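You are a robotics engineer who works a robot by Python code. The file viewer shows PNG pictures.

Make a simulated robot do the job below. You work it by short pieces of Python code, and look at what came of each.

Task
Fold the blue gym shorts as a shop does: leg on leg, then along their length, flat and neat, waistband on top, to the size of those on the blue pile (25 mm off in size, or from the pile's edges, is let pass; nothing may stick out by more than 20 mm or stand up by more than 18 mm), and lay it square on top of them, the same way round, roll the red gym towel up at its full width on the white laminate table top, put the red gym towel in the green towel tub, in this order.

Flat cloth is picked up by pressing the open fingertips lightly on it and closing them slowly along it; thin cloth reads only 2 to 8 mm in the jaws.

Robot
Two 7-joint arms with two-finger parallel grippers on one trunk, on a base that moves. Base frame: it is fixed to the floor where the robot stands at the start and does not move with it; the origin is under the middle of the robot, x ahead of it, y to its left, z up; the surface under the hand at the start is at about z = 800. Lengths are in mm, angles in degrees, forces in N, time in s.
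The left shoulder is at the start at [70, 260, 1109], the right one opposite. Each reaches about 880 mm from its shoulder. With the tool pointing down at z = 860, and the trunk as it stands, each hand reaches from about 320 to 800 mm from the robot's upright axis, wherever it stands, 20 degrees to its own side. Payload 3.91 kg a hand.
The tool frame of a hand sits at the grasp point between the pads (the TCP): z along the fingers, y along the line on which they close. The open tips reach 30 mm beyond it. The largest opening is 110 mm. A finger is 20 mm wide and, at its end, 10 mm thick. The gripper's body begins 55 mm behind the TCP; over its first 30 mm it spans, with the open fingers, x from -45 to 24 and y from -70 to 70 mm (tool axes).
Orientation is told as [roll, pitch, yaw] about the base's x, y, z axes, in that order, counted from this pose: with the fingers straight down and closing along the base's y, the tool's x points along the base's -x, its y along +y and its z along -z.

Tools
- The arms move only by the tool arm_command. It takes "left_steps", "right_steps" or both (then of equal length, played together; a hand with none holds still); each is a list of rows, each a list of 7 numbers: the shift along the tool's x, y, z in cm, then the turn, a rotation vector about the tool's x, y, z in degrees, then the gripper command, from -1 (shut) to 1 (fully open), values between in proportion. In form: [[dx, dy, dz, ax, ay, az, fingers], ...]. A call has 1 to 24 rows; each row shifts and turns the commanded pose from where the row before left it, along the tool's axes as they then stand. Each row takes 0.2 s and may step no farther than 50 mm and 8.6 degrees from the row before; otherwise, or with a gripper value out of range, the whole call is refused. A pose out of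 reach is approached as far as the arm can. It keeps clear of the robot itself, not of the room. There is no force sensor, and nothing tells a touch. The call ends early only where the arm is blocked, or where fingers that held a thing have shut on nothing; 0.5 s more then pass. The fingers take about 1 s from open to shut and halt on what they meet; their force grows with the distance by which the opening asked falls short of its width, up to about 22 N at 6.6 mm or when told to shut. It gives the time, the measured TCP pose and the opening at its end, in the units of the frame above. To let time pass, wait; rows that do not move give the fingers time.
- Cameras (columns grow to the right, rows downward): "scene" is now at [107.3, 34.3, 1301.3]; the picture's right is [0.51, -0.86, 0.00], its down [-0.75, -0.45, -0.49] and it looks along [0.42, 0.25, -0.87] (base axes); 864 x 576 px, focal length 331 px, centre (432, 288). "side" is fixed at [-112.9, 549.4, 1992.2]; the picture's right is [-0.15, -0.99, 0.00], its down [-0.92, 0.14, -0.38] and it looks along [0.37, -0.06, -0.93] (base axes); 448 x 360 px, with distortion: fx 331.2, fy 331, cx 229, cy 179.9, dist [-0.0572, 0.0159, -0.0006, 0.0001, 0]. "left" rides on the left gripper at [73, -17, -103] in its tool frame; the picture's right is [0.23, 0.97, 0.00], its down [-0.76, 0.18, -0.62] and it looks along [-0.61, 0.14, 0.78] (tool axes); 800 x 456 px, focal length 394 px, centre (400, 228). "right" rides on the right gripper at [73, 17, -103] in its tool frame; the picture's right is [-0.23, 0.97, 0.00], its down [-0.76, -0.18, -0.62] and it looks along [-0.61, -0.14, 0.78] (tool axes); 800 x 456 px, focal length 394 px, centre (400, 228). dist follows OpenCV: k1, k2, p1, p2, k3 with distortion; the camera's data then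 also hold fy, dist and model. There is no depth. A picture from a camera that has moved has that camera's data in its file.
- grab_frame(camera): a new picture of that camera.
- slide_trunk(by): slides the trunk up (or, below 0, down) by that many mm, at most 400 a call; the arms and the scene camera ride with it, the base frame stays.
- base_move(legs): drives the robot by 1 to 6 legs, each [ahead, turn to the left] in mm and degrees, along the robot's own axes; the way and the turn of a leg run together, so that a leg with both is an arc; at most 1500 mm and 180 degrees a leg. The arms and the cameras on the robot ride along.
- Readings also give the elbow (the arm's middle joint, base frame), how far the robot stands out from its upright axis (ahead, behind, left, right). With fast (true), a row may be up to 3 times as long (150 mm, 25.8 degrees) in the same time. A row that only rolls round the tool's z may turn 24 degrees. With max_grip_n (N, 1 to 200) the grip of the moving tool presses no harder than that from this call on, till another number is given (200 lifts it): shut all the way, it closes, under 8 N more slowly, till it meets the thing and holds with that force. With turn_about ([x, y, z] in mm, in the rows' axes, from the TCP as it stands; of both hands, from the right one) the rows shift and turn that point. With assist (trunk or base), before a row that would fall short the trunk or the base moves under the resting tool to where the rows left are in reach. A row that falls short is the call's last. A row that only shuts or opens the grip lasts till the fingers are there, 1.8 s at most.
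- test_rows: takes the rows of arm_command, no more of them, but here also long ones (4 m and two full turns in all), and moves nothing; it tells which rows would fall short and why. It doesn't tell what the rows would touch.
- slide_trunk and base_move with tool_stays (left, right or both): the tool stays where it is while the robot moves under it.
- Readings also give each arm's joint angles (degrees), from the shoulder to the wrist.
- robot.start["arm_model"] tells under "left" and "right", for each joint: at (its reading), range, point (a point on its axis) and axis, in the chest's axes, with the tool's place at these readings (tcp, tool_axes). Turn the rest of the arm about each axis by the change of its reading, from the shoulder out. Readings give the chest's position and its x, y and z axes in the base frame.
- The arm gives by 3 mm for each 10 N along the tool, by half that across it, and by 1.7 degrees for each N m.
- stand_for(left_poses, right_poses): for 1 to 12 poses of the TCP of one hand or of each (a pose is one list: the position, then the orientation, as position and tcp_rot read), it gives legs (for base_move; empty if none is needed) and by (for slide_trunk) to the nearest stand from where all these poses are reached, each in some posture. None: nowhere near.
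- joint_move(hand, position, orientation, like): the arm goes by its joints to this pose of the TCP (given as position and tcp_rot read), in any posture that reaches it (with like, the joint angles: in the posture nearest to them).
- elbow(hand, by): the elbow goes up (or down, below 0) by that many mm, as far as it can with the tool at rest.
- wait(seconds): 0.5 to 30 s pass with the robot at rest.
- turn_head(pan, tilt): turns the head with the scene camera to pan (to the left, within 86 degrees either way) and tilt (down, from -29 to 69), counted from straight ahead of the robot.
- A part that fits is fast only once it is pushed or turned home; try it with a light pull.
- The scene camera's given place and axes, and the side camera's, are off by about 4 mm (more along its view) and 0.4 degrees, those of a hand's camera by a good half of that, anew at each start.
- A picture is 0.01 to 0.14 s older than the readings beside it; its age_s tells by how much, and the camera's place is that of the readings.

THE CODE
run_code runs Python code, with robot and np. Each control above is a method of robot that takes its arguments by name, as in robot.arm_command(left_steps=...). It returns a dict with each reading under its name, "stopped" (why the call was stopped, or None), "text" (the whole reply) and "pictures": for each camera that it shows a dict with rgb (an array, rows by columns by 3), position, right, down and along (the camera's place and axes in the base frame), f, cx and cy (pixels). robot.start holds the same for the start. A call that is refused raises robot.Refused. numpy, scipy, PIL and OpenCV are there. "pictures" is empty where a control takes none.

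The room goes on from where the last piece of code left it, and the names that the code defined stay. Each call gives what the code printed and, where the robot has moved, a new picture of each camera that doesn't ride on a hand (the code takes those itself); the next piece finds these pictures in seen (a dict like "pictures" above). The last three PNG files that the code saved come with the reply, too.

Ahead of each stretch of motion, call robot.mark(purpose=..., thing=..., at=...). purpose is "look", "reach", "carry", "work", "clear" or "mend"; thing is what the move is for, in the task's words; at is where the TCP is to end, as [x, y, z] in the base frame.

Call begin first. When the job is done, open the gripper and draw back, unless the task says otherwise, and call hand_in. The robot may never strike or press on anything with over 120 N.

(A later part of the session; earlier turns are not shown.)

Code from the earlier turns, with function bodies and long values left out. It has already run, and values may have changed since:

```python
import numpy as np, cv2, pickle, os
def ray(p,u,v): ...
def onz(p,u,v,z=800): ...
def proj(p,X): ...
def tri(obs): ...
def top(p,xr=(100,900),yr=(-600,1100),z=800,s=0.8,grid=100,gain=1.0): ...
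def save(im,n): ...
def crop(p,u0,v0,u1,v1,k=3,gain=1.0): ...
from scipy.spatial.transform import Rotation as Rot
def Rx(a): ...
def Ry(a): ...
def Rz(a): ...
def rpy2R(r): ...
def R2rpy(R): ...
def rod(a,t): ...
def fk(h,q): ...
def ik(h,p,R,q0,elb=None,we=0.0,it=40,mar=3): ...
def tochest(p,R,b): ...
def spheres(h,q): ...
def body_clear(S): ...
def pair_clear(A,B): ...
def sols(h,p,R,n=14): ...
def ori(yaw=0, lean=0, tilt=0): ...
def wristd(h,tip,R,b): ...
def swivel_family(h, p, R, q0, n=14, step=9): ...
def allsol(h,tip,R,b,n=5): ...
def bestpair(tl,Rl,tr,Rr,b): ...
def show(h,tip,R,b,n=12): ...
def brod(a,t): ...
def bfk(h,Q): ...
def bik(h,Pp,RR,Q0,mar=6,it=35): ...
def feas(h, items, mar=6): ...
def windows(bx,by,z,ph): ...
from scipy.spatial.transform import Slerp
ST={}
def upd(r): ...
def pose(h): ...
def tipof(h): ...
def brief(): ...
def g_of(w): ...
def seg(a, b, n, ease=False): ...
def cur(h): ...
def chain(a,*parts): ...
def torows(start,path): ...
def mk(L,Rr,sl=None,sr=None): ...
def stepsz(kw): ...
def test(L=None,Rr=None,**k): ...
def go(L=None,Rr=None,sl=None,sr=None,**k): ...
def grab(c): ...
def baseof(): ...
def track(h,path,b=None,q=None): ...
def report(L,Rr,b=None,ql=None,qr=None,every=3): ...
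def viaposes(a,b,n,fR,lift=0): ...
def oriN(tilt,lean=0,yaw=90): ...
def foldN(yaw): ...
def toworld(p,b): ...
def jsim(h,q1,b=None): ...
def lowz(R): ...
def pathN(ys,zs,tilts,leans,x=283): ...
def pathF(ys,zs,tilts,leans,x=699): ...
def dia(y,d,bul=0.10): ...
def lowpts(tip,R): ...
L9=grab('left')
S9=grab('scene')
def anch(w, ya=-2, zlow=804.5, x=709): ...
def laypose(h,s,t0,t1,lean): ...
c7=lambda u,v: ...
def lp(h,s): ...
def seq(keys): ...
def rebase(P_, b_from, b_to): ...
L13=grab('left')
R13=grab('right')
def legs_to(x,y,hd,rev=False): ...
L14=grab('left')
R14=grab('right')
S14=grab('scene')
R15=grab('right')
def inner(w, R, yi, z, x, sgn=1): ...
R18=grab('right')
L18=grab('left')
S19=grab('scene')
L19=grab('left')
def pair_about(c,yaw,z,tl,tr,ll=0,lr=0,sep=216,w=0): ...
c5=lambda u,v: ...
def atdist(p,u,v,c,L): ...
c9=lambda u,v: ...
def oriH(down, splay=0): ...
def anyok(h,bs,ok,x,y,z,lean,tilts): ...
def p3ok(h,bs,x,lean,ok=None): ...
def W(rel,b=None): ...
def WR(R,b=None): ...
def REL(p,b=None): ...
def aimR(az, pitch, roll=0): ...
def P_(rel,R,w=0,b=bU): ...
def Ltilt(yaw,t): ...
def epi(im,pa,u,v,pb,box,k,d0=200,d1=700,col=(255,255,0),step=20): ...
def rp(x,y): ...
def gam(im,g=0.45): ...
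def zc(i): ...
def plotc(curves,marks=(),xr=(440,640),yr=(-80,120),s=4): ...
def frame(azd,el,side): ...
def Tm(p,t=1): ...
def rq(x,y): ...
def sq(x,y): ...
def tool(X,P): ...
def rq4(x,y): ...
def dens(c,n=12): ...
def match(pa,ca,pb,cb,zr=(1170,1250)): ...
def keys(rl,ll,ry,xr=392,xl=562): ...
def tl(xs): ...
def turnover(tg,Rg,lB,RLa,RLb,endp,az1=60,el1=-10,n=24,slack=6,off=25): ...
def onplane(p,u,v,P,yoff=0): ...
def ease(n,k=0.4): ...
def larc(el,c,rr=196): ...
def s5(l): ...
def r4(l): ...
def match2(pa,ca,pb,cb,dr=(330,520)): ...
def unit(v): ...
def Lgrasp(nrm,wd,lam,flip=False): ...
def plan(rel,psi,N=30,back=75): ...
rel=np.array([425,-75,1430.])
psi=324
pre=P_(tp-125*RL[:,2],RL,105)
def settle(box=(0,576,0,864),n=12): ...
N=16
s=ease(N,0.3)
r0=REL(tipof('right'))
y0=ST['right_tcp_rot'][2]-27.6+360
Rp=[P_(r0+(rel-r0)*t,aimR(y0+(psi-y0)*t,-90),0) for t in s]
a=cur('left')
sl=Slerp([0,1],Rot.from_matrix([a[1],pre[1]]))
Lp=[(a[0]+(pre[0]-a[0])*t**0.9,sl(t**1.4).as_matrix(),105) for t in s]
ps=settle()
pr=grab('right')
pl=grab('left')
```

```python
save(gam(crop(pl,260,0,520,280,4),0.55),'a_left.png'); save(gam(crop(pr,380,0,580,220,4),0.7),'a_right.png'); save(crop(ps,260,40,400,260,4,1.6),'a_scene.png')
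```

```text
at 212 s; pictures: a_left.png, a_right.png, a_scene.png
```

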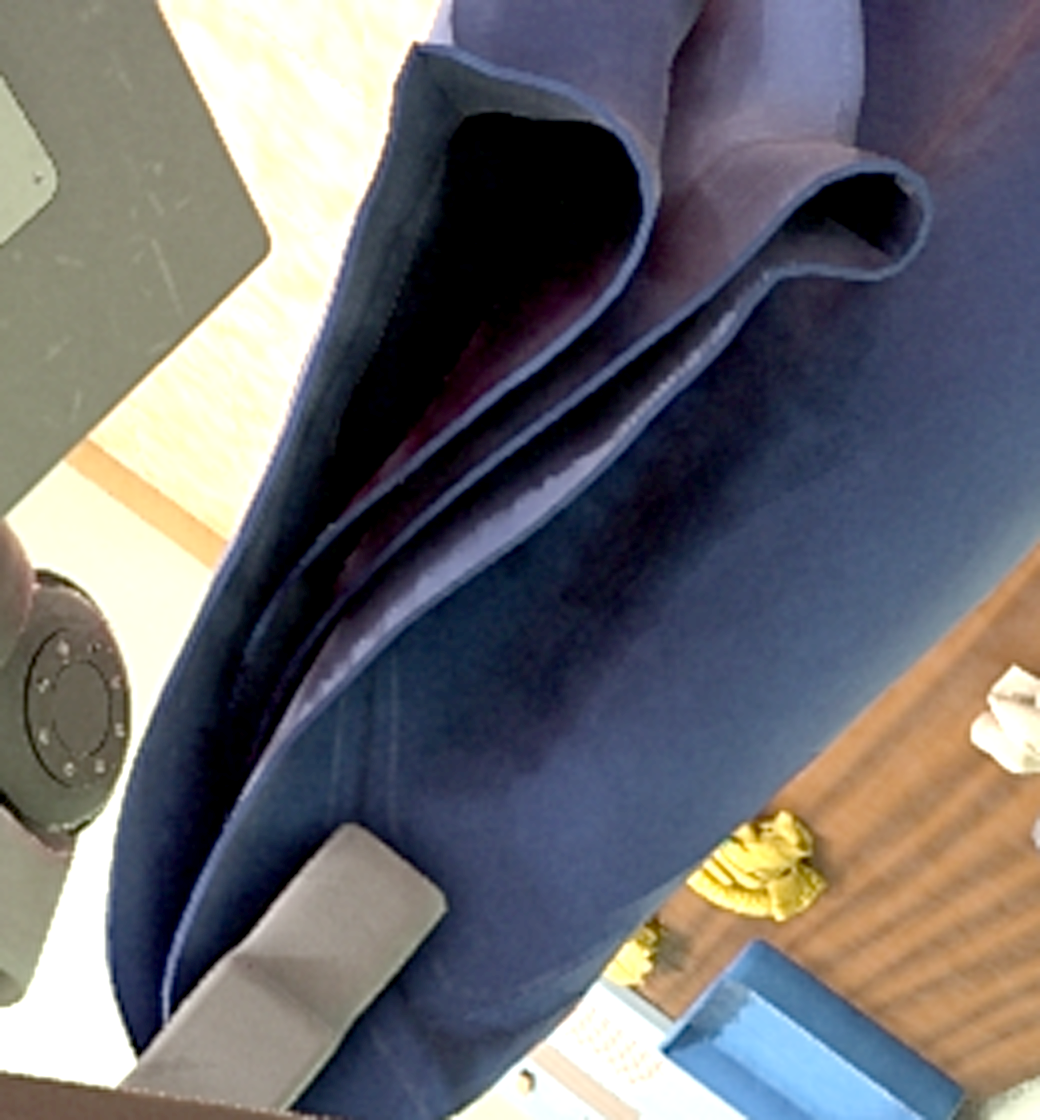

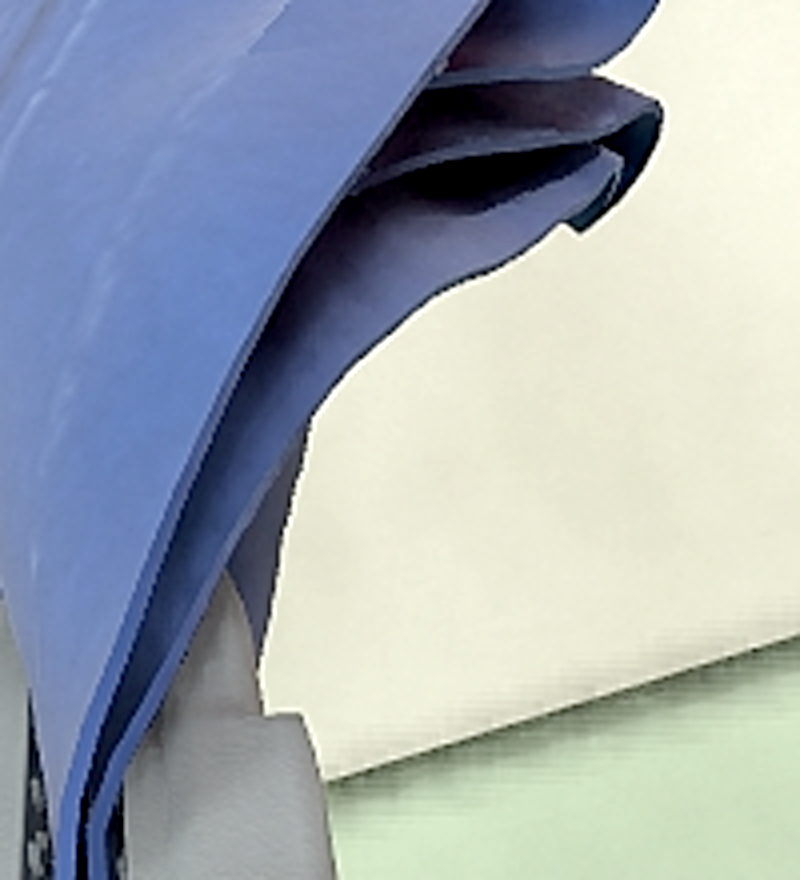

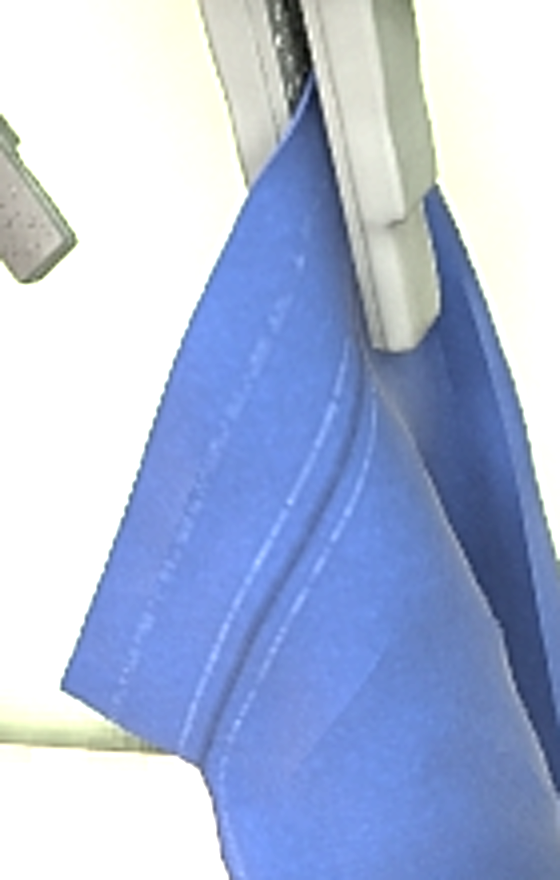

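```python
def l4(l): return [(260+x/4,y/4) for x,y in l]
def r4(l): return [(380+x/4,y/4) for x,y in l]
def s4(l): return [(260+x/4,40+y/4) for x,y in l]
E4l=l4([(140,1045),(108,930),(125,790),(170,680),(230,550),(280,440),(325,320),(360,210),(392,120),(415,48)])
E3l=l4([(245,655),(290,580),(335,528),(420,458),(500,392),(570,332),(625,275),(650,205),(635,150),(590,105),(520,78),(460,55),(415,48)])
E2l=l4([(290,680),(335,610),(420,522),(520,440),(620,362),(710,295),(790,210),(840,172),(885,163),(915,178),(927,215)])
E1l=l4([(168,1010),(185,920),(225,825),(290,735),(400,630),(500,555),(580,488),(660,405),(730,335),(780,275),(840,275),(890,272),(927,215)])
E4s=s4([(310,90),(285,140),(250,192),(210,285),(175,370),(140,470),(100,585),(63,688)])
E1r=r4([(100,830),(150,720),(225,560),(310,415),(355,362),(440,295),(510,262),(565,220),(612,165),(615,190),(580,230)])
E2r=r4([(360,188),(440,160),(520,143),(600,135),(655,105),(660,135),(620,190),(580,230)])
E3r=r4([(430,82),(520,76),(595,70),(635,35),(660,0)])
Pl=cur('left');Pr=cur('right')
res={}
for nm,a,pb,b in [('E4',E4l,ps,E4s),('E3',E3l,pr,E3r),('E2',E2l,pr,E2r),('E1',E1l,pr,E1r)]:
    m=match2(pl,a,pb,b,dr=(150,300));res[nm]=m
    print(nm,'L',[(tool(X,Pl).round().astype(int).tolist(),round(D)) for X,D in m])
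    print(nm,'R',[(tool(X,Pr).round().astype(int).tolist()) for X,D in m])
X,e=tri([(pl,*l4([(415,48)])[0]),(ps,*s4([(63,688)])[0])]);print(tool(X,Pl),tool(X,Pr),e)
X,e=tri([(pl,*l4([(455,125)])[0]),(ps,*s4([(202,762)])[0])]);print(tool(X,Pl),tool(X,Pr),e)
```

```text
E4 L [([-108, -43, 48], 0), ([-93, -50, 56], 1), ([-72, -50, 65], 0), ([-55, -46, 71], 0), ([-36, -40, 78], 0), ([-20, -36, 83], 0), ([-4, -32, 89], 0), ([9, -30, 95], 1), ([20, -28, 99], 0), ([29, -26, 101], 4)]
E4 R [[16, 4, -49], [31, 10, -39], [42, 21, -22], [46, 30, -7], [50, 41, 11], [53, 50, 25], [58, 59, 40], [63, 66, 52], [66, 72, 62], [68, 78, 69]]
E3 L [([-48, -36, 71], 11), ([-32, -31, 66], 0), ([-25, -26, 69], 0), ([-15, -16, 75], 0), ([-6, -7, 81], 0), ([3, 1, 86], 0), ([11, 7, 90], 0), ([19, 8, 95], 12), ([24, 5, 98], 29), ([28, -2, 101], 52), ([29, -12, 100], 77), ([30, -20, 100], 100), ([30, -26, 99], 116)]
E3 R [[39, 37, 2], [39, 52, 10], [38, 56, 18], [35, 61, 32], [32, 65, 46], [30, 68, 57], [29, 72, 67], [32, 75, 76], [39, 77, 80], [47, 78, 80], [56, 78, 75], [63, 79, 72], [68, 79, 68]]
E2 L [([-44, -28, 58], 0), ([-40, -24, 73], 0), ([-22, -14, 70], 0), ([-10, -3, 76], 0), ([1, 8, 83], 2), ([11, 19, 89], 3), ([22, 27, 96], 9), ([28, 33, 100], 10), ([30, 39, 101], 4), ([28, 45, 104], 0), ([20, 54, 126], 0)]
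E2 R [[30, 48, 0], [33, 42, 14], [30, 59, 26], [26, 65, 42], [22, 70, 58], [19, 74, 73], [18, 78, 88], [16, 80, 96], [12, 82, 101], [7, 79, 105], [4, 59, 120]]
E1 L [([-102, -39, 50], 1), ([-88, -39, 56], 1), ([-72, -35, 61], 1), ([-56, -27, 64], 0), ([-38, -14, 68], 0), ([-26, -2, 74], 0), ([-15, 6, 78], 0), ([-4, 15, 84], 0), ([6, 23, 91], 4), ([14, 29, 96], 11), ([16, 37, 97], 1), ([17, 44, 98], 0), ([24, 48, 103], 1)]
E1 R [[16, 8, -42], [23, 16, -31], [27, 24, -17], [27, 34, -3], [23, 47, 16], [19, 53, 32], [16, 60, 45], [15, 65, 60], [14, 69, 73], [13, 72, 84], [7, 73, 90], [2, 74, 94], [3, 76, 104]]
[ 27.6 -25.  100. ] [66.3 76.9 68. ] [2.2, 2.2]
[ 11.9 -18.5 134.1] [66.9 43.5 86.2] [2.4, 2.4]
at 212 s; pictures: none, as the robot has not moved
```

```python
import os
print([ (f,int(os.path.getmtime(f))%100000) for f in os.listdir('.') if f.endswith('png')])
L_=[]
for k_,v in list(globals().items()):
    if isinstance(v,dict) and 'rgb' in v: L_.append((k_,v))
    elif isinstance(v,dict):
        for kk,vv in v.items():
            if isinstance(vv,dict) and 'rgb' in vv: L_.append((k_+'.'+str(kk),vv))
print([(k_,v['rgb'].shape[1],np.round(v['position']).tolist()) for k_,v in L_])
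th_=[]
for k_,v in L_:
    im=cv2.resize(np.ascontiguousarray(v['rgb']),(240,150)).copy();cv2.putText(im,k_,(3,14),0,0.5,(255,0,0),2);th_.append(im)
while len(th_)%6: th_.append(np.zeros_like(th_[0]))
save(np.vstack([np.hstack(th_[i:i+6]) for i in range(0,len(th_),6)]),'a_all.png')
```

```text
[('a_plot.png', 40836), ('a_r3.png', 41449), ('left0.png', 16074), ('side0b.png', 16076), ('c2.png', 36126), ('a_right.png', 42654), ('side0.png', 16074), ('t3.png', 16100), ('right0.png', 16075), ('scene0.png', 16073), ('t2.png', 23918), ('c1.png', 36126), ('a_r2.png', 41449), ('a_scene.png', 42654), ('c3.png', 36127), ('t1.png', 24269), ('a_side.png', 40594), ('a_left.png', 42654)]
[('seen.scene', 864, [120.0, -375.0, 1597.0]), ('seen.side', 448, [-113.0, 549.0, 1992.0]), ('P.scene', 864, [107.0, 34.0, 1301.0]), ('P.side', 448, [-113.0, 549.0, 1992.0]), ('P.left', 800, [316.0, 469.0, 1159.0]), ('P.right', 800, [243.0, 38.0, 1258.0]), ('p', 800, [682.0, 263.0, 1012.0]), ('P0.scene', 864, [107.0, 34.0, 1301.0]), ('P0.side', 448, [-113.0, 549.0, 1992.0]), ('P0.left', 800, [316.0, 469.0, 1159.0]), ('P0.right', 800, [243.0, 38.0, 1258.0]), ('P1', 864, [118.0, -27.0, 1308.0]), ('S0', 864, [107.0, 34.0, 1301.0]), ('R0', 800, [243.0, 38.0, 1258.0]), ('D0', 448, [-113.0, 549.0, 1992.0]), ('L0', 800, [316.0, 469.0, 1159.0]), ('P2.scene', 864, [118.0, 30.0, 1308.0]), ('P2.side', 448, [-113.0, 549.0, 1992.0]), ('P2.left', 800, [64.0, 562.0, 1159.0]), ('P2.right', 800, [198.0, 146.0, 1257.0]), ('L3', 800, [297.0, 457.0, 1036.0]), ('L4', 800, [297.0, 434.0, 995.0]), ('R4', 800, [682.0, 263.0, 1012.0]), ('S4', 864, [117.0, 30.0, 1308.0]), ('S2', 864, [118.0, 30.0, 1308.0]), ('L5', 800, [299.0, 414.0, 958.0]), ('R5', 800, [701.0, 245.0, 959.0]), ('S5', 864, [116.0, 30.0, 1310.0]), ('L6', 800, [336.0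, 140.0, 1213.0]), ('R6', 800, [704.0, 85.0, 1091.0]), ('S6', 864, [117.0, 30.0, 1309.0]), ('D6', 448, [-113.0, 549.0, 1992.0]), ('L7', 800, [337.0, -28.0, 1070.0]), ('R7', 800, [709.0, -132.0, 948.0]), ('S7', 864, [117.0, 30.0, 1308.0]), ('D7', 448, [-113.0, 549.0, 1992.0]), ('R8', 800, [645.0, -198.0, 1088.0]), ('S8', 864, [117.0, 30.0, 1308.0]), ('L8', 800, [338.0, -28.0, 1070.0]), ('S9', 864, [-102.0, -180.0, 1307.0]), ('L9', 800, [493.0, -200.0, 1074.0]), ('D9', 448, [-113.0, 549.0, 1992.0]), ('L10', 800, [712.0, 12.0, 997.0]), ('L11', 800, [718.0, -23.0, 963.0]), ('S11', 864, [-103.0, -181.0, 1308.0]), ('D11', 448, [-113.0, 549.0, 1992.0]), ('L12', 800, [718.0, -10.0, 1001.0]), ('S12', 864, [-102.0, -180.0, 1307.0]), ('L13', 800, [402.0, -226.0, 1058.0]), ('R13', 800, [205.0, -328.0, 1057.0]), ('S13', 864, [-102.0, -180.0, 1308.0]), ('L14', 800, [450.0, 8.0, 1058.0]), ('R14', 800, [418.0, -211.0, 1057.0]), ('S14', 864, [120.0, -375.0, 1308.0]), ('R15', 800, [543.0, -154.0, 976.0]), ('S15', 864, [119.0, -375.0, 1307.0]), ('R16', 800, [544.0, -137.0, 968.0]), ('S16', 864, [119.0, -375.0, 1308.0]), ('R17', 800, [540.0, -253.0, 926.0]), ('S17', 864, [119.0, -374.0, 1308.0]), ('p0', 800, [519.0, -322.0, 953.0]), ('R18', 800, [434.0, -213.0, 1013.0]), ('S18', 864, [119.0, -374.0, 1308.0]), ('L18', 800, [449.0, 9.0, 1058.0]), ('R19', 800, [435.0, -224.0, 1038.0]), ('S19', 864, [119.0, -375.0, 1308.0]), ('L19', 800, [468.0, -7.0, 1038.0]), ('R20', 800, [687.0, -244.0, 1219.0]), ('S20', 864, [120.0, -375.0, 1308.0]), ('L20', 800, [489.0, -162.0, 1224.0]), ('D20', 448, [-113.0, 549.0, 1992.0]), ('R21', 800, [687.0, -244.0, 1219.0]), ('S21', 864, [120.0, -375.0, 1308.0]), ('L21', 800, [489.0, -162.0, 1224.0]), ('D21', 448, [-113.0, 549.0, 1992.0]), ('R22', 800, [685.0, -243.0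, 1218.0]), ('S22', 864, [120.0, -375.0, 1308.0]), ('L22', 800, [472.0, -161.0, 1225.0]), ('D22', 448, [-113.0, 549.0, 1992.0]), ('S23', 864, [120.0, -375.0, 1308.0]), ('D23', 448, [-113.0, 549.0, 1992.0]), ('S24', 864, [120.0, -375.0, 1598.0]), ('D24', 448, [-113.0, 549.0, 1992.0]), ('R24', 800, [605.0, -539.0, 1394.0]), ('ps', 864, [120.0, -375.0, 1597.0]), ('pr', 800, [346.0, -246.0, 1562.0]), ('pl', 800, [460.0, -17.0, 1494.0]), ('pd', 448, [-113.0, 549.0, 1992.0]), ('p2', 800, [412.0, -273.0, 1053.0]), ('psH', 864, [120.0, -375.0, 1598.0]), ('prH', 800, [517.0, -283.0, 1564.0]), ('prev', 864, [120.0, -375.0, 1598.0]), ('pb', 800, [346.0, -246.0, 1562.0])]
at 212 s; pictures: none, as the robot has not moved
```

```python
def half(p): return cv2.resize(gam(p['rgb'],0.8),(600,360))
save(np.vstack([np.hstack([half(L9),half(S9)]),np.hstack([half(L13),half(R13)]),np.hstack([half(L14),half(R14)])]),'b1.png')
save(np.vstack([np.hstack([half(S14),half(R15)]),np.hstack([half(L18),half(R18)]),np.hstack([half(L19),half(S19)])]),'b2.png')
```

```text
at 212 s; pictures: b1.png, b2.png
```

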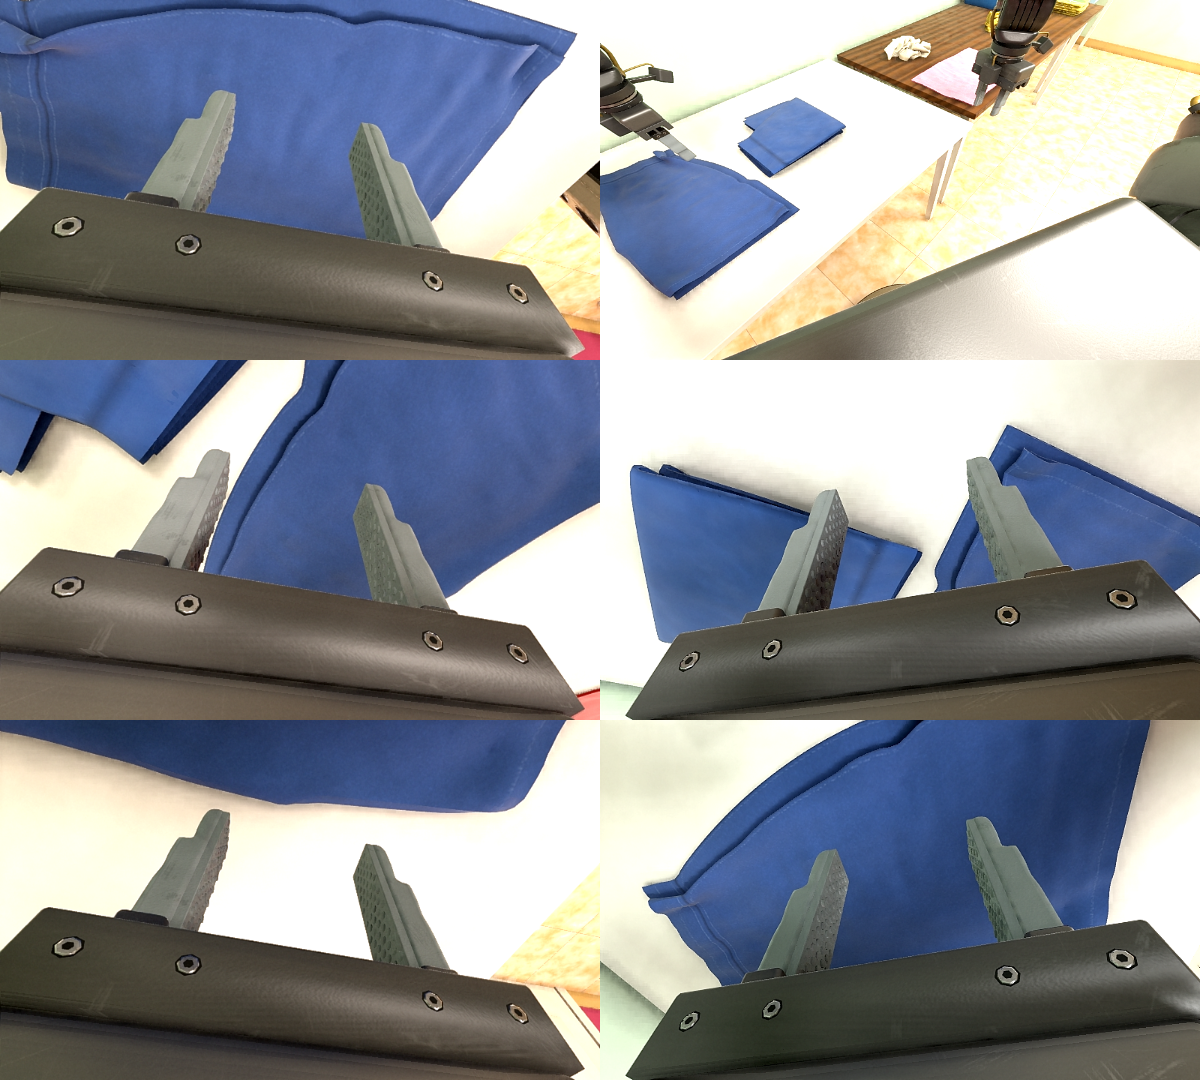

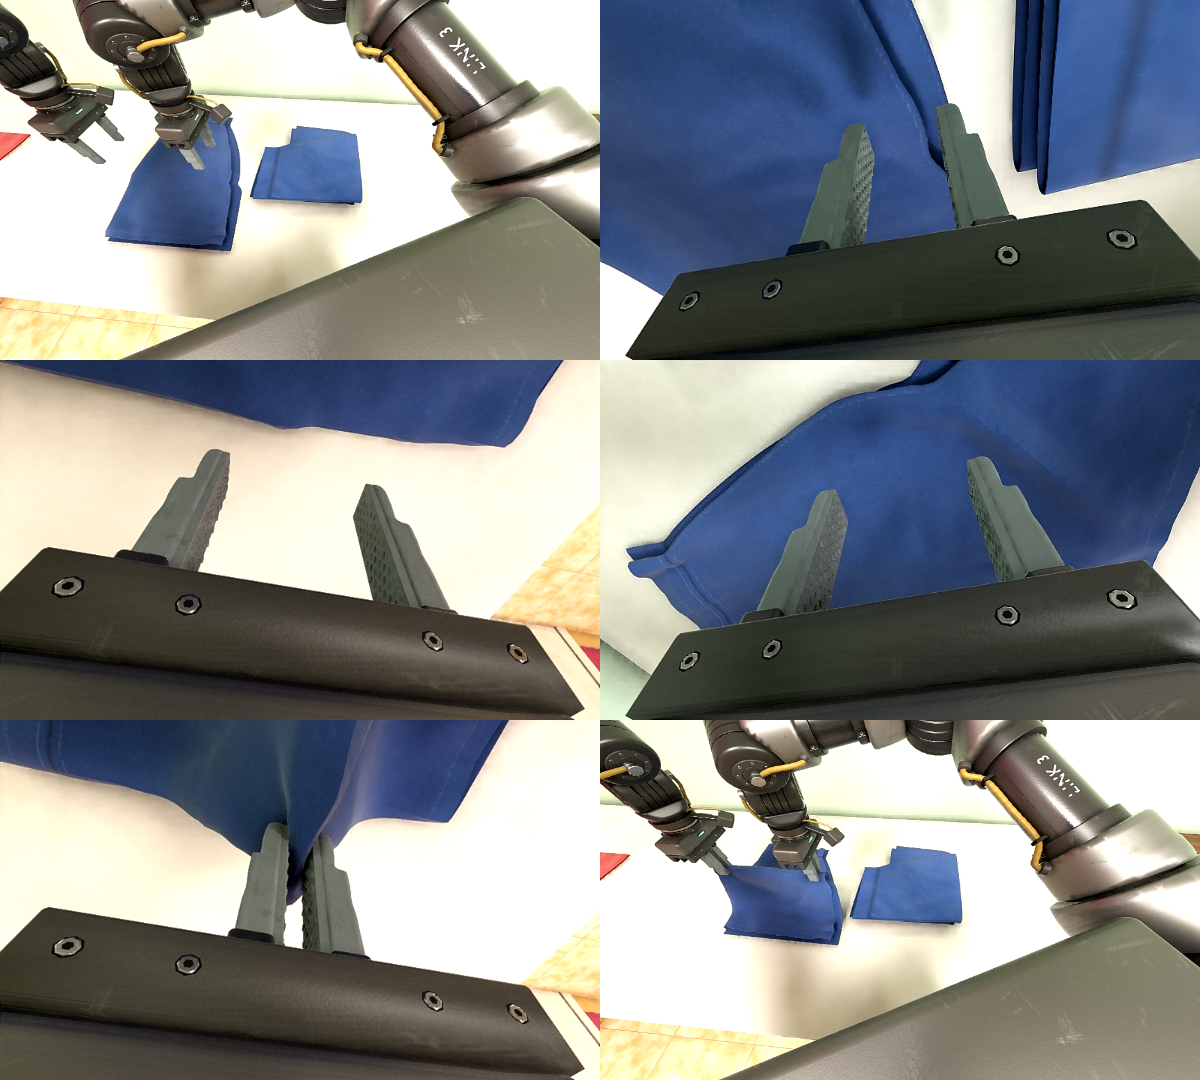

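```python
Pl=cur('left');Pr=cur('right')
C=np.array([28,-25,100.]);sd=unit([-0.41,0.17,0.89]);bd=np.array([-0.69,0.65,-0.30]);bd=unit(bd-sd*(bd@sd))
def cornergrasp(lam,b0_=6,depth=28):
    z=np.cos(np.radians(lam))*sd-np.sin(np.radians(lam))*bd; x=-np.cos(np.radians(lam))*bd-np.sin(np.radians(lam))*sd
    Rr=np.c_[x,np.cross(z,x),z]; t=C+b0_*bd+depth*sd
    return Pl[0]+Pl[1]@t,Pl[1]@Rr
for lam in (0,10,20):
    t,Rr=cornergrasp(lam);print(lam,REL(t).round(),(Rz(-27.6)@Rr).round(2).T.tolist())
    pre=(t-55*Rr[:,2],Rr,52);fin=(t,Rr,52)
    Lp=seg(Pl,pre,8)+seg(pre,fin,4)
    report(Lp,None,every=4)
```

```text
0 [ 407.    2. 1350.] [[-0.63, 0.7, -0.32], [0.56, 0.13, -0.82], [-0.53, -0.7, -0.48]]
0 [128, 4, -129, 63, -32, 101, 83] 0 [155, 7, -122, 101, -53, 59, -138]  pair 70 body 42 46
4 [118, 22, -106, 83, -41, 79, 110] 0 [155, 7, -122, 101, -53, 59, -138]  pair 84 body 83 46
8 [105, 33, -89, 99, -41, 60, 135] 0 [155, 7, -122, 101, -53, 59, -138]  pair 96 body 107 46
11 [102, 31, -88, 104, -38, 53, 138] 0 [155, 7, -122, 101, -53, 59, -138]  pair 82 body 104 46
10 [ 407.    2. 1350.] [[-0.53, 0.82, -0.24], [0.56, 0.13, -0.82], [-0.63, -0.56, -0.53]]
0 [128, 3, -131, 62, -31, 102, 84] 0 [155, 7, -122, 101, -53, 59, -138]  pair 68 body 40 46
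4 [122, 15, -116, 77, -35, 87, 110] 0 [155, 7, -122, 101, -53, 59, -138]  pair 72 body 68 46
8 [113, 24, -101, 90, -41, 72, 129] 0 [155, 7, -122, 101, -53, 59, -138]  pair 77 body 90 46
11 [109, 24, -97, 97, -39, 64, 133] 0 [155, 7, -122, 101, -53, 59, -138]  pair 69 body 91 46
20 [ 407.    2. 1350.] [[-0.41, 0.9, -0.14], [0.56, 0.13, -0.82], [-0.72, -0.41, -0.56]]
0 [128, 1, -132, 61, -30, 103, 84] 0 [155, 7, -122, 101, -53, 59, -138]  pair 66 body 37 46
4 [124, 9, -124, 73, -25, 94, 114] 0 [155, 7, -122, 101, -53, 59, -138]  pair 60 body 56 46
8 [120, 15, -115, 82, -32, 85, 128] 0 [155, 7, -122, 101, -53, 59, -138]  pair 59 body 69 46
11 [116, 16, -109, 90, -34, 76, 130] 0 [155, 7, -122, 101, -53, 59, -138]  pair 54 body 74 46
at 212 s; pictures: none, as the robot has not moved
```

```python
t,Rr=cornergrasp(5)
pre=(t-50*Rr[:,2],Rr,52);fin=(t,Rr,52)
Lp=seg(Pl,pre,10,True)
robot.mark(purpose='mend',thing='blue gym shorts: end of the waistband',at=[float(x) for x in t-30*Rr[:,2]])
plA=pl
r=go(Lp,None)
ps=settle(); pr=grab('right'); pl=grab('left')
save(crop(ps,150,60,420,300,4,1.5),'a_scene.png'); save(gam(crop(pl,200,0,650,330,3),0.6),'a_left.png')
```

```text
left tip - aim [-0.1 -0.3  0.5]
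t 214.8 stopped None base [3.4, -404.4, 27.6] chest z 1399.0
  left tip [ 373.9 -172.6 1375.7] rot [-58.6, -16.1, -25.0] w 51.5 q [101.5, 26.5, -78.9, 89.4, -66.8, 63.0, 117.8]
  right tip [ 415.1 -273.4 1429.6] rot [-0.1, 0.1, -8.3] w 5.9 q [155.0, 6.8, -122.1, 101.4, -53.3, 58.9, -138.6]
at 216 s; pictures: scene, side, a_scene.png, a_left.png
```

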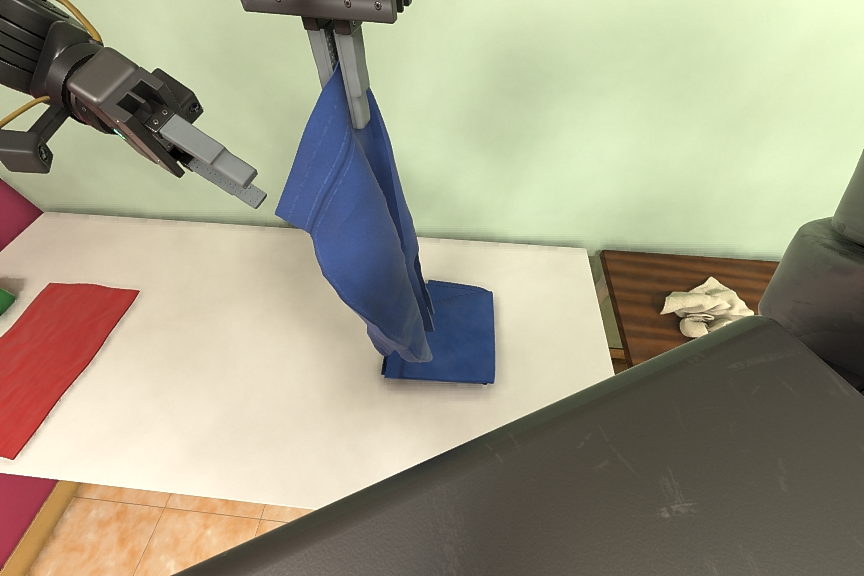

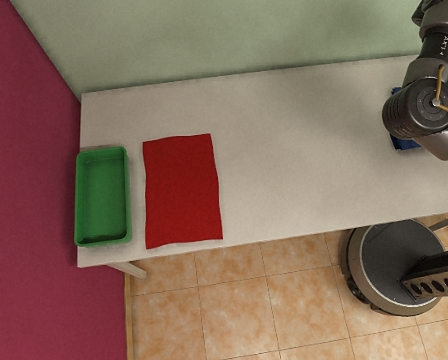

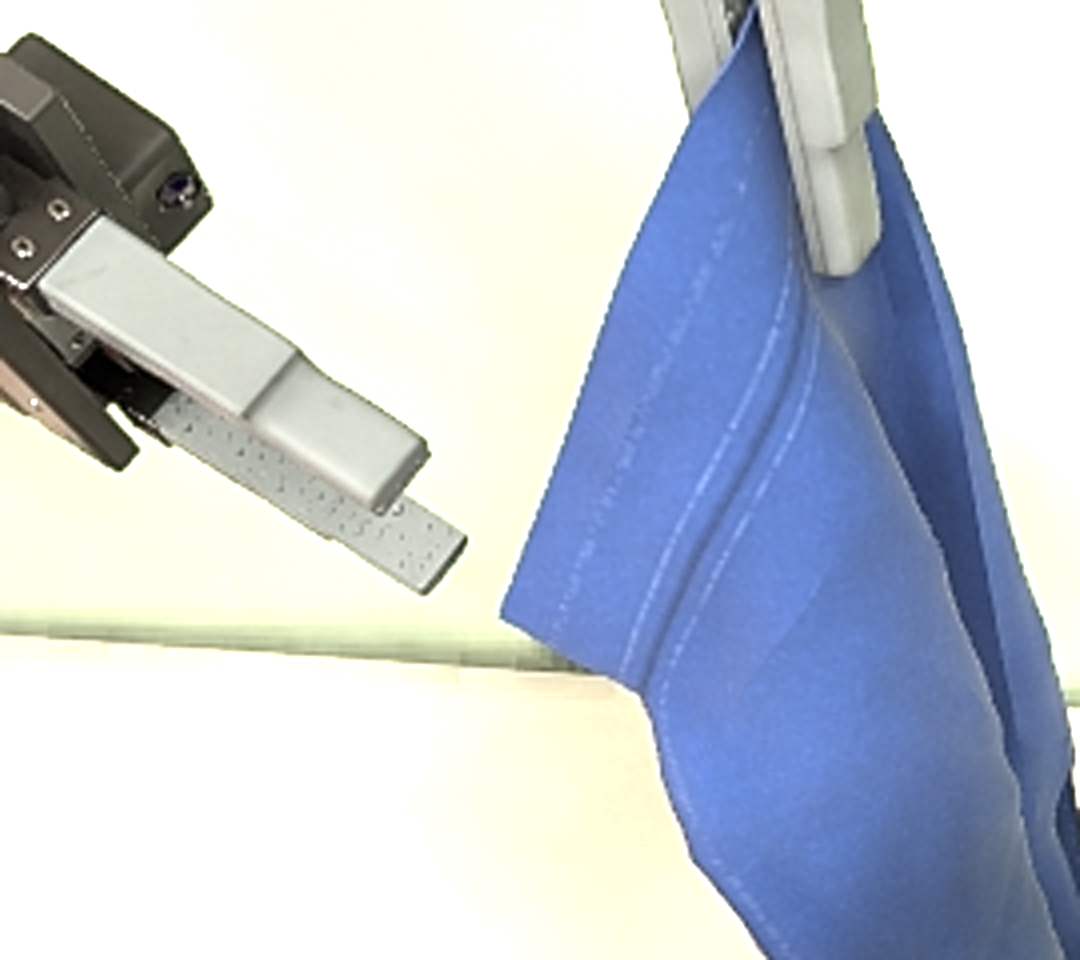

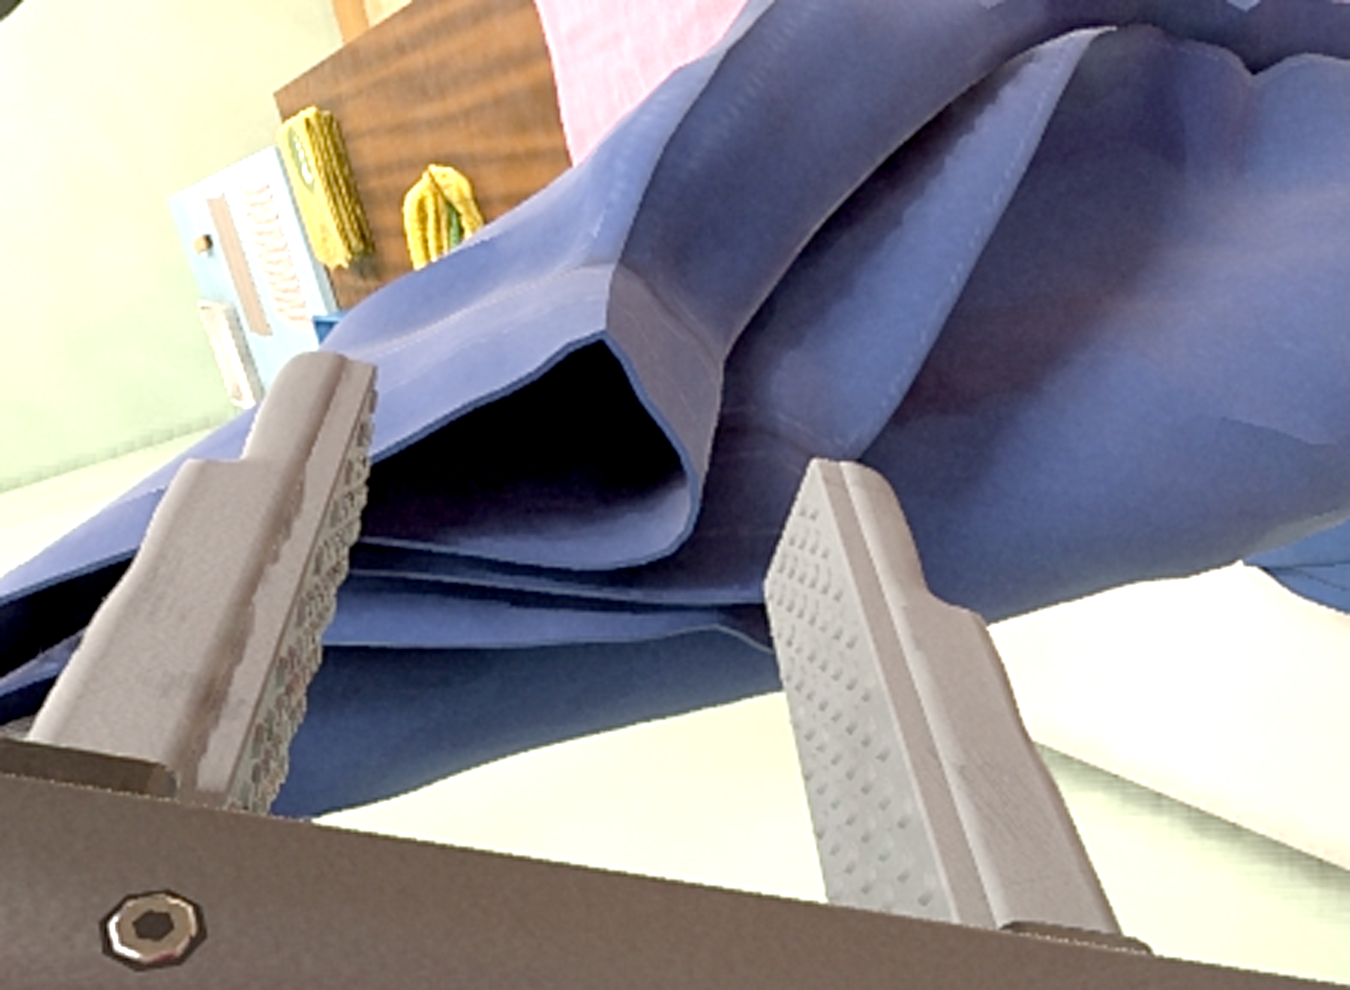

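```python
X,e=tri([(pl,*rq(604,336)),(plA,*l4([(415,48)])[0])]);print('corner',tool(X,fin),e)
X2,e=tri([(pl,*rq(604,336)),(ps,150+501/4,60+616/4)]);print('corner',tool(X2,fin),e)
X3,e=tri([(pl,*rq(614,264)),(ps,150+642/4,60+693/4)]);print('seam',tool(X3,fin),e)
E4n=[rq(*p) for p in [(380,457),(450,415),(520,385),(570,350)]]
E3n=[rq(*p) for p in [(640,390),(685,460),(697,515),(675,555),(610,569),(500,558)]]
for a,b in((E4n,E4l),(E3n,E3l)):
    print([(tool(X,fin).round().astype(int).tolist(),round(D)) for X,D in match2(pl,a,plA,b,dr=(120,230))])
```

```text
corner [ 10.8  -1.4 -25. ] [1.5, 1.5]
corner [  9.4  -3.2 -25.4] [1.3, 1.3]
seam [ 6.4 -1.1 12.7] [1.7, 1.7]
[([-15, -31, -25], 1), ([-6, -22, -24], 1), ([1, -13, -25], 1), ([6, -7, -22], 1)]
[([7, 3, -32], 0), ([-20, 19, 5], 0), ([-19, 20, -16], 0), ([-6, 11, -51], 0), ([-28, 7, -22], 0), ([-32, -10, -20], 0)]
at 216 s; pictures: none, as the robot has not moved
```

```python
t2=fin[0]+fin[1]@np.array([4.5,-3,2.])
f1=(t2,fin[1],52);f2=(t2,fin[1],0)
Lp=seg(cur('left'),f1,4,True)+seg(f1,f2,6)+[f2]
r=go(Lp,None)
ps=settle(); pr=grab('right'); pl=grab('left')
save(crop(ps,150,60,420,300,4,1.5),'a_scene.png'); save(gam(crop(pl,200,0,650,330,3),0.6),'a_left.png')
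```

```text
left tip - aim [-0.2 -0.   0.3]
t 220.1 stopped None base [3.4, -404.4, 27.6] chest z 1399.0
  left tip [ 356.9 -215.  1350.4] rot [-58.0, -16.4, -24.9] w 3.0 q [94.4, 26.0, -71.8, 99.3, -62.8, 53.1, 127.6]
  right tip [ 415.  -273.3 1428.9] rot [-0.2, 0.0, -8.3] w 6.1 q [154.9, 6.7, -122.1, 101.5, -53.3, 58.8, -138.5]
at 221 s; pictures: scene, side, a_scene.png, a_left.png
```

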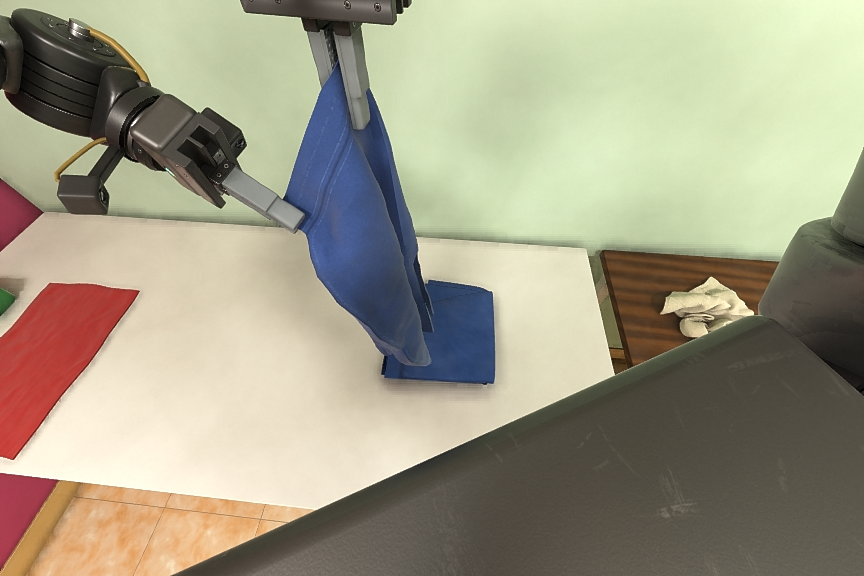

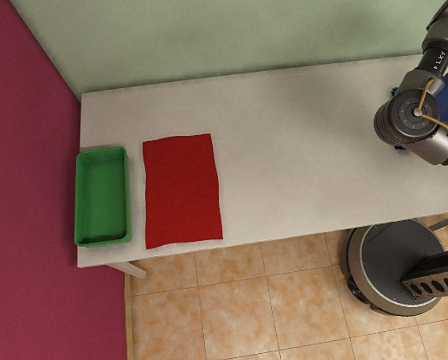

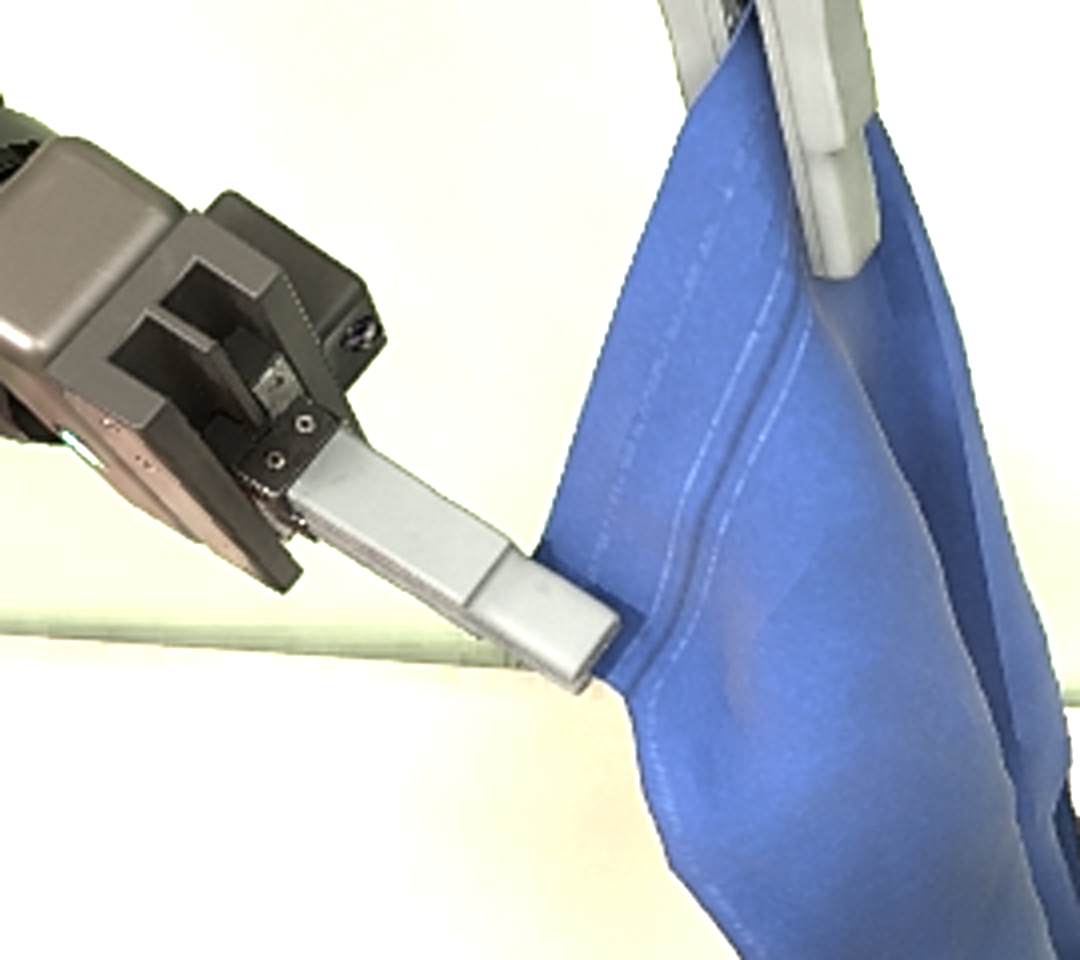

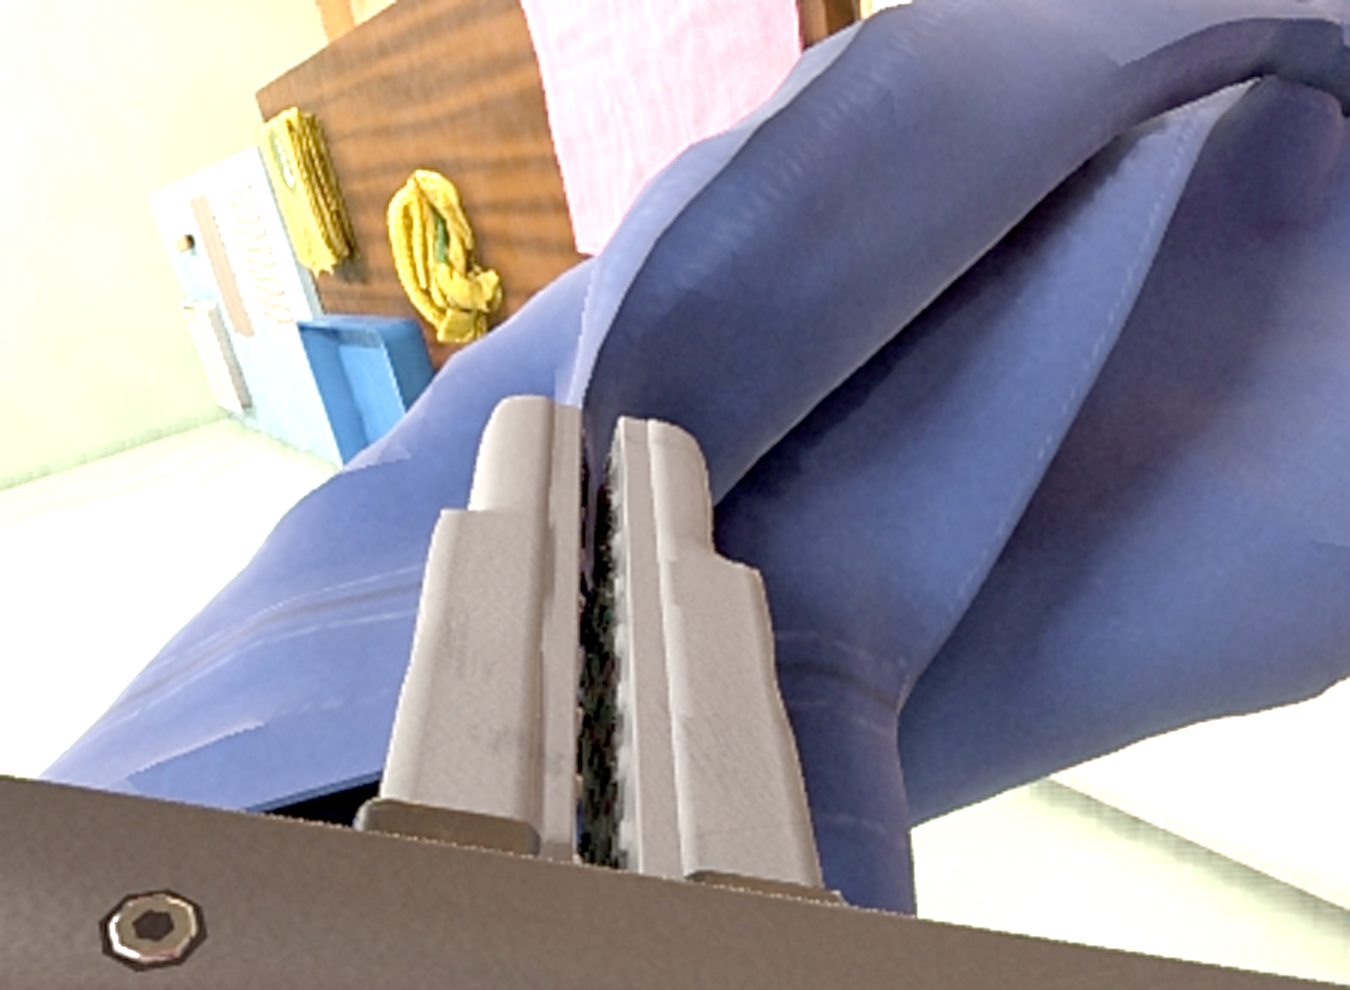

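```python
def dirv(az,el): return np.array([np.cos(np.radians(el))*np.cos(np.radians(az)),np.cos(np.radians(el))*np.sin(np.radians(az)),np.sin(np.radians(el))])
def relpose(h): 
    p=cur(h);return REL(p[0]),Rz(-baseof()[2])@p[1]
def sph(d): r=np.linalg.norm(d);return np.degrees(np.arctan2(d[1],d[0])),np.degrees(np.arcsin(d[2]/r)),r
def slerp(A,B,t): return Slerp([0,1],Rot.from_matrix([A,B]))(float(np.clip(t,0,1))).as_matrix()
lp,lR=relpose('left');rp_,rR=relpose('right');a0,e0,d0=sph(lp-rp_);print(a0,e0,d0)
N=18;Lp=[];Rp=[]
rE=np.array([540,-30,1480.])
for t in ease(N,0.4):
    c=rp_+(rE-rp_)*t
    l=c+(d0+(128-d0)*t)*dirv(a0+(78-a0)*t,e0+(28-e0)*t)
    Lp.append(P_(l,slerp(lR,aimR(245,-98),t),0));Rp.append(P_(c,slerp(rR,aimR(275,-128),t),0))
ql,qr=report(Lp,Rp,every=3);test(Lp,Rp)
# release and go on
k0=Rp[-1];k1=(k0[0],k0[1],40);k2=(k0[0]-70*k0[1][:,2],k0[1],60)
so=P_((455,-85,1420),aimR(225,-160),70)
R2=[(k0[0],k0[1],22),k1]+seg(k1,k2,3)+seg(k2,so,13,True)
L2=[Lp[-1]]*4+seg(Lp[-1],P_((595,85,1545),aimR(185,-130),0),14,True)
report(L2,R2,ql=ql,qr=qr,every=3)
```

```text
107.29573143681824 -43.61041408816973 113.73804963854698
0 [101, 26, -80, 98, -58, 57, 126] 0 [152, 8, -118, 100, -60, 58, -140] 0 pair 75 body 96 47
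3 [118, 22, -100, 92, -53, 69, 114] 0 [149, 10, -117, 95, -60, 60, -136] 0 pair 75 body 83 49
6 [135, 12, -123, 82, -48, 81, 97] 0 [145, 12, -117, 90, -58, 62, -129] 0 pair 73 body 54 54
9 [146, -2, -143, 72, -43, 92, 78] 0 [142, 15, -115, 85, -55, 62, -119] 0 pair 61 body 25 59
12 [149, -10, -145, 64, -71, 89, 42] 31 [138, 17, -111, 82, -53, 61, -109] 0 pair 51 body 7 65
15 [152, -13, -145, 61, -74, 84, 31] 65 [134, 20, -108, 80, -50, 58, -100] 0 pair 26 body 2 71
17 [145, -21, -145, 40, -82, 72, -7] 171 [133, 21, -106, 80, -49, 56, -96] 0 pair -16 body -17 74
left_steps 18 max mm 18.0 max deg 5.5
right_steps 18 max mm 8.5 max deg 4.1
left hand would fall short: row 11, 12, 13, 14, 15, 16, 17, 18 (row 11: joint 3 at its end (1 is at the shoulder); short by 6.0 mm and 2.0 degrees; no clear posture reaches the last pose from here; it does with the base 100.0 mm ahead and 0.0 to the left; it does with the tool turned by [1.0, -15.0, -2.0] degrees about the base axes; with assist the robot looks for a place from which the rows are in reach)
0 [145, -21, -145, 40, -82, 72, -7] 171 [133, 21, -106, 80, -48, 56, -96] 0 pair -16 body -17 74
3 [145, -21, -145, 40, -82, 72, -7] 171 [138, 21, -111, 75, -49, 64, -99] 0 pair 18 body -17 73
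6 [145, -21, -145, 39, -82, 69, -13] 142 [137, 28, -105, 83, -49, 56, -92] 0 pair 46 body -17 87
9 [151, -17, -145, 51, -82, 66, -4] 25 [130, 40, -93, 105, -46, 33, -74] 0 pair 102 body -8 113
12 [155, -8, -132, 69, -70, 47, 1] 0 [125, 48, -87, 126, -44, 7, -57] 0 pair 136 body 14 129
15 [155, 0, -124, 79, -68, 32, -4] 0 [141, 47, -113, 142, -28, -18, -42] 0 pair 172 body 30 126
17 [154, 3, -121, 83, -67, 27, -8] 0 [157, 35, -145, 142, 0, -25, -44] 27 pair 170 body 36 106
at 221 s; pictures: scene, side
```

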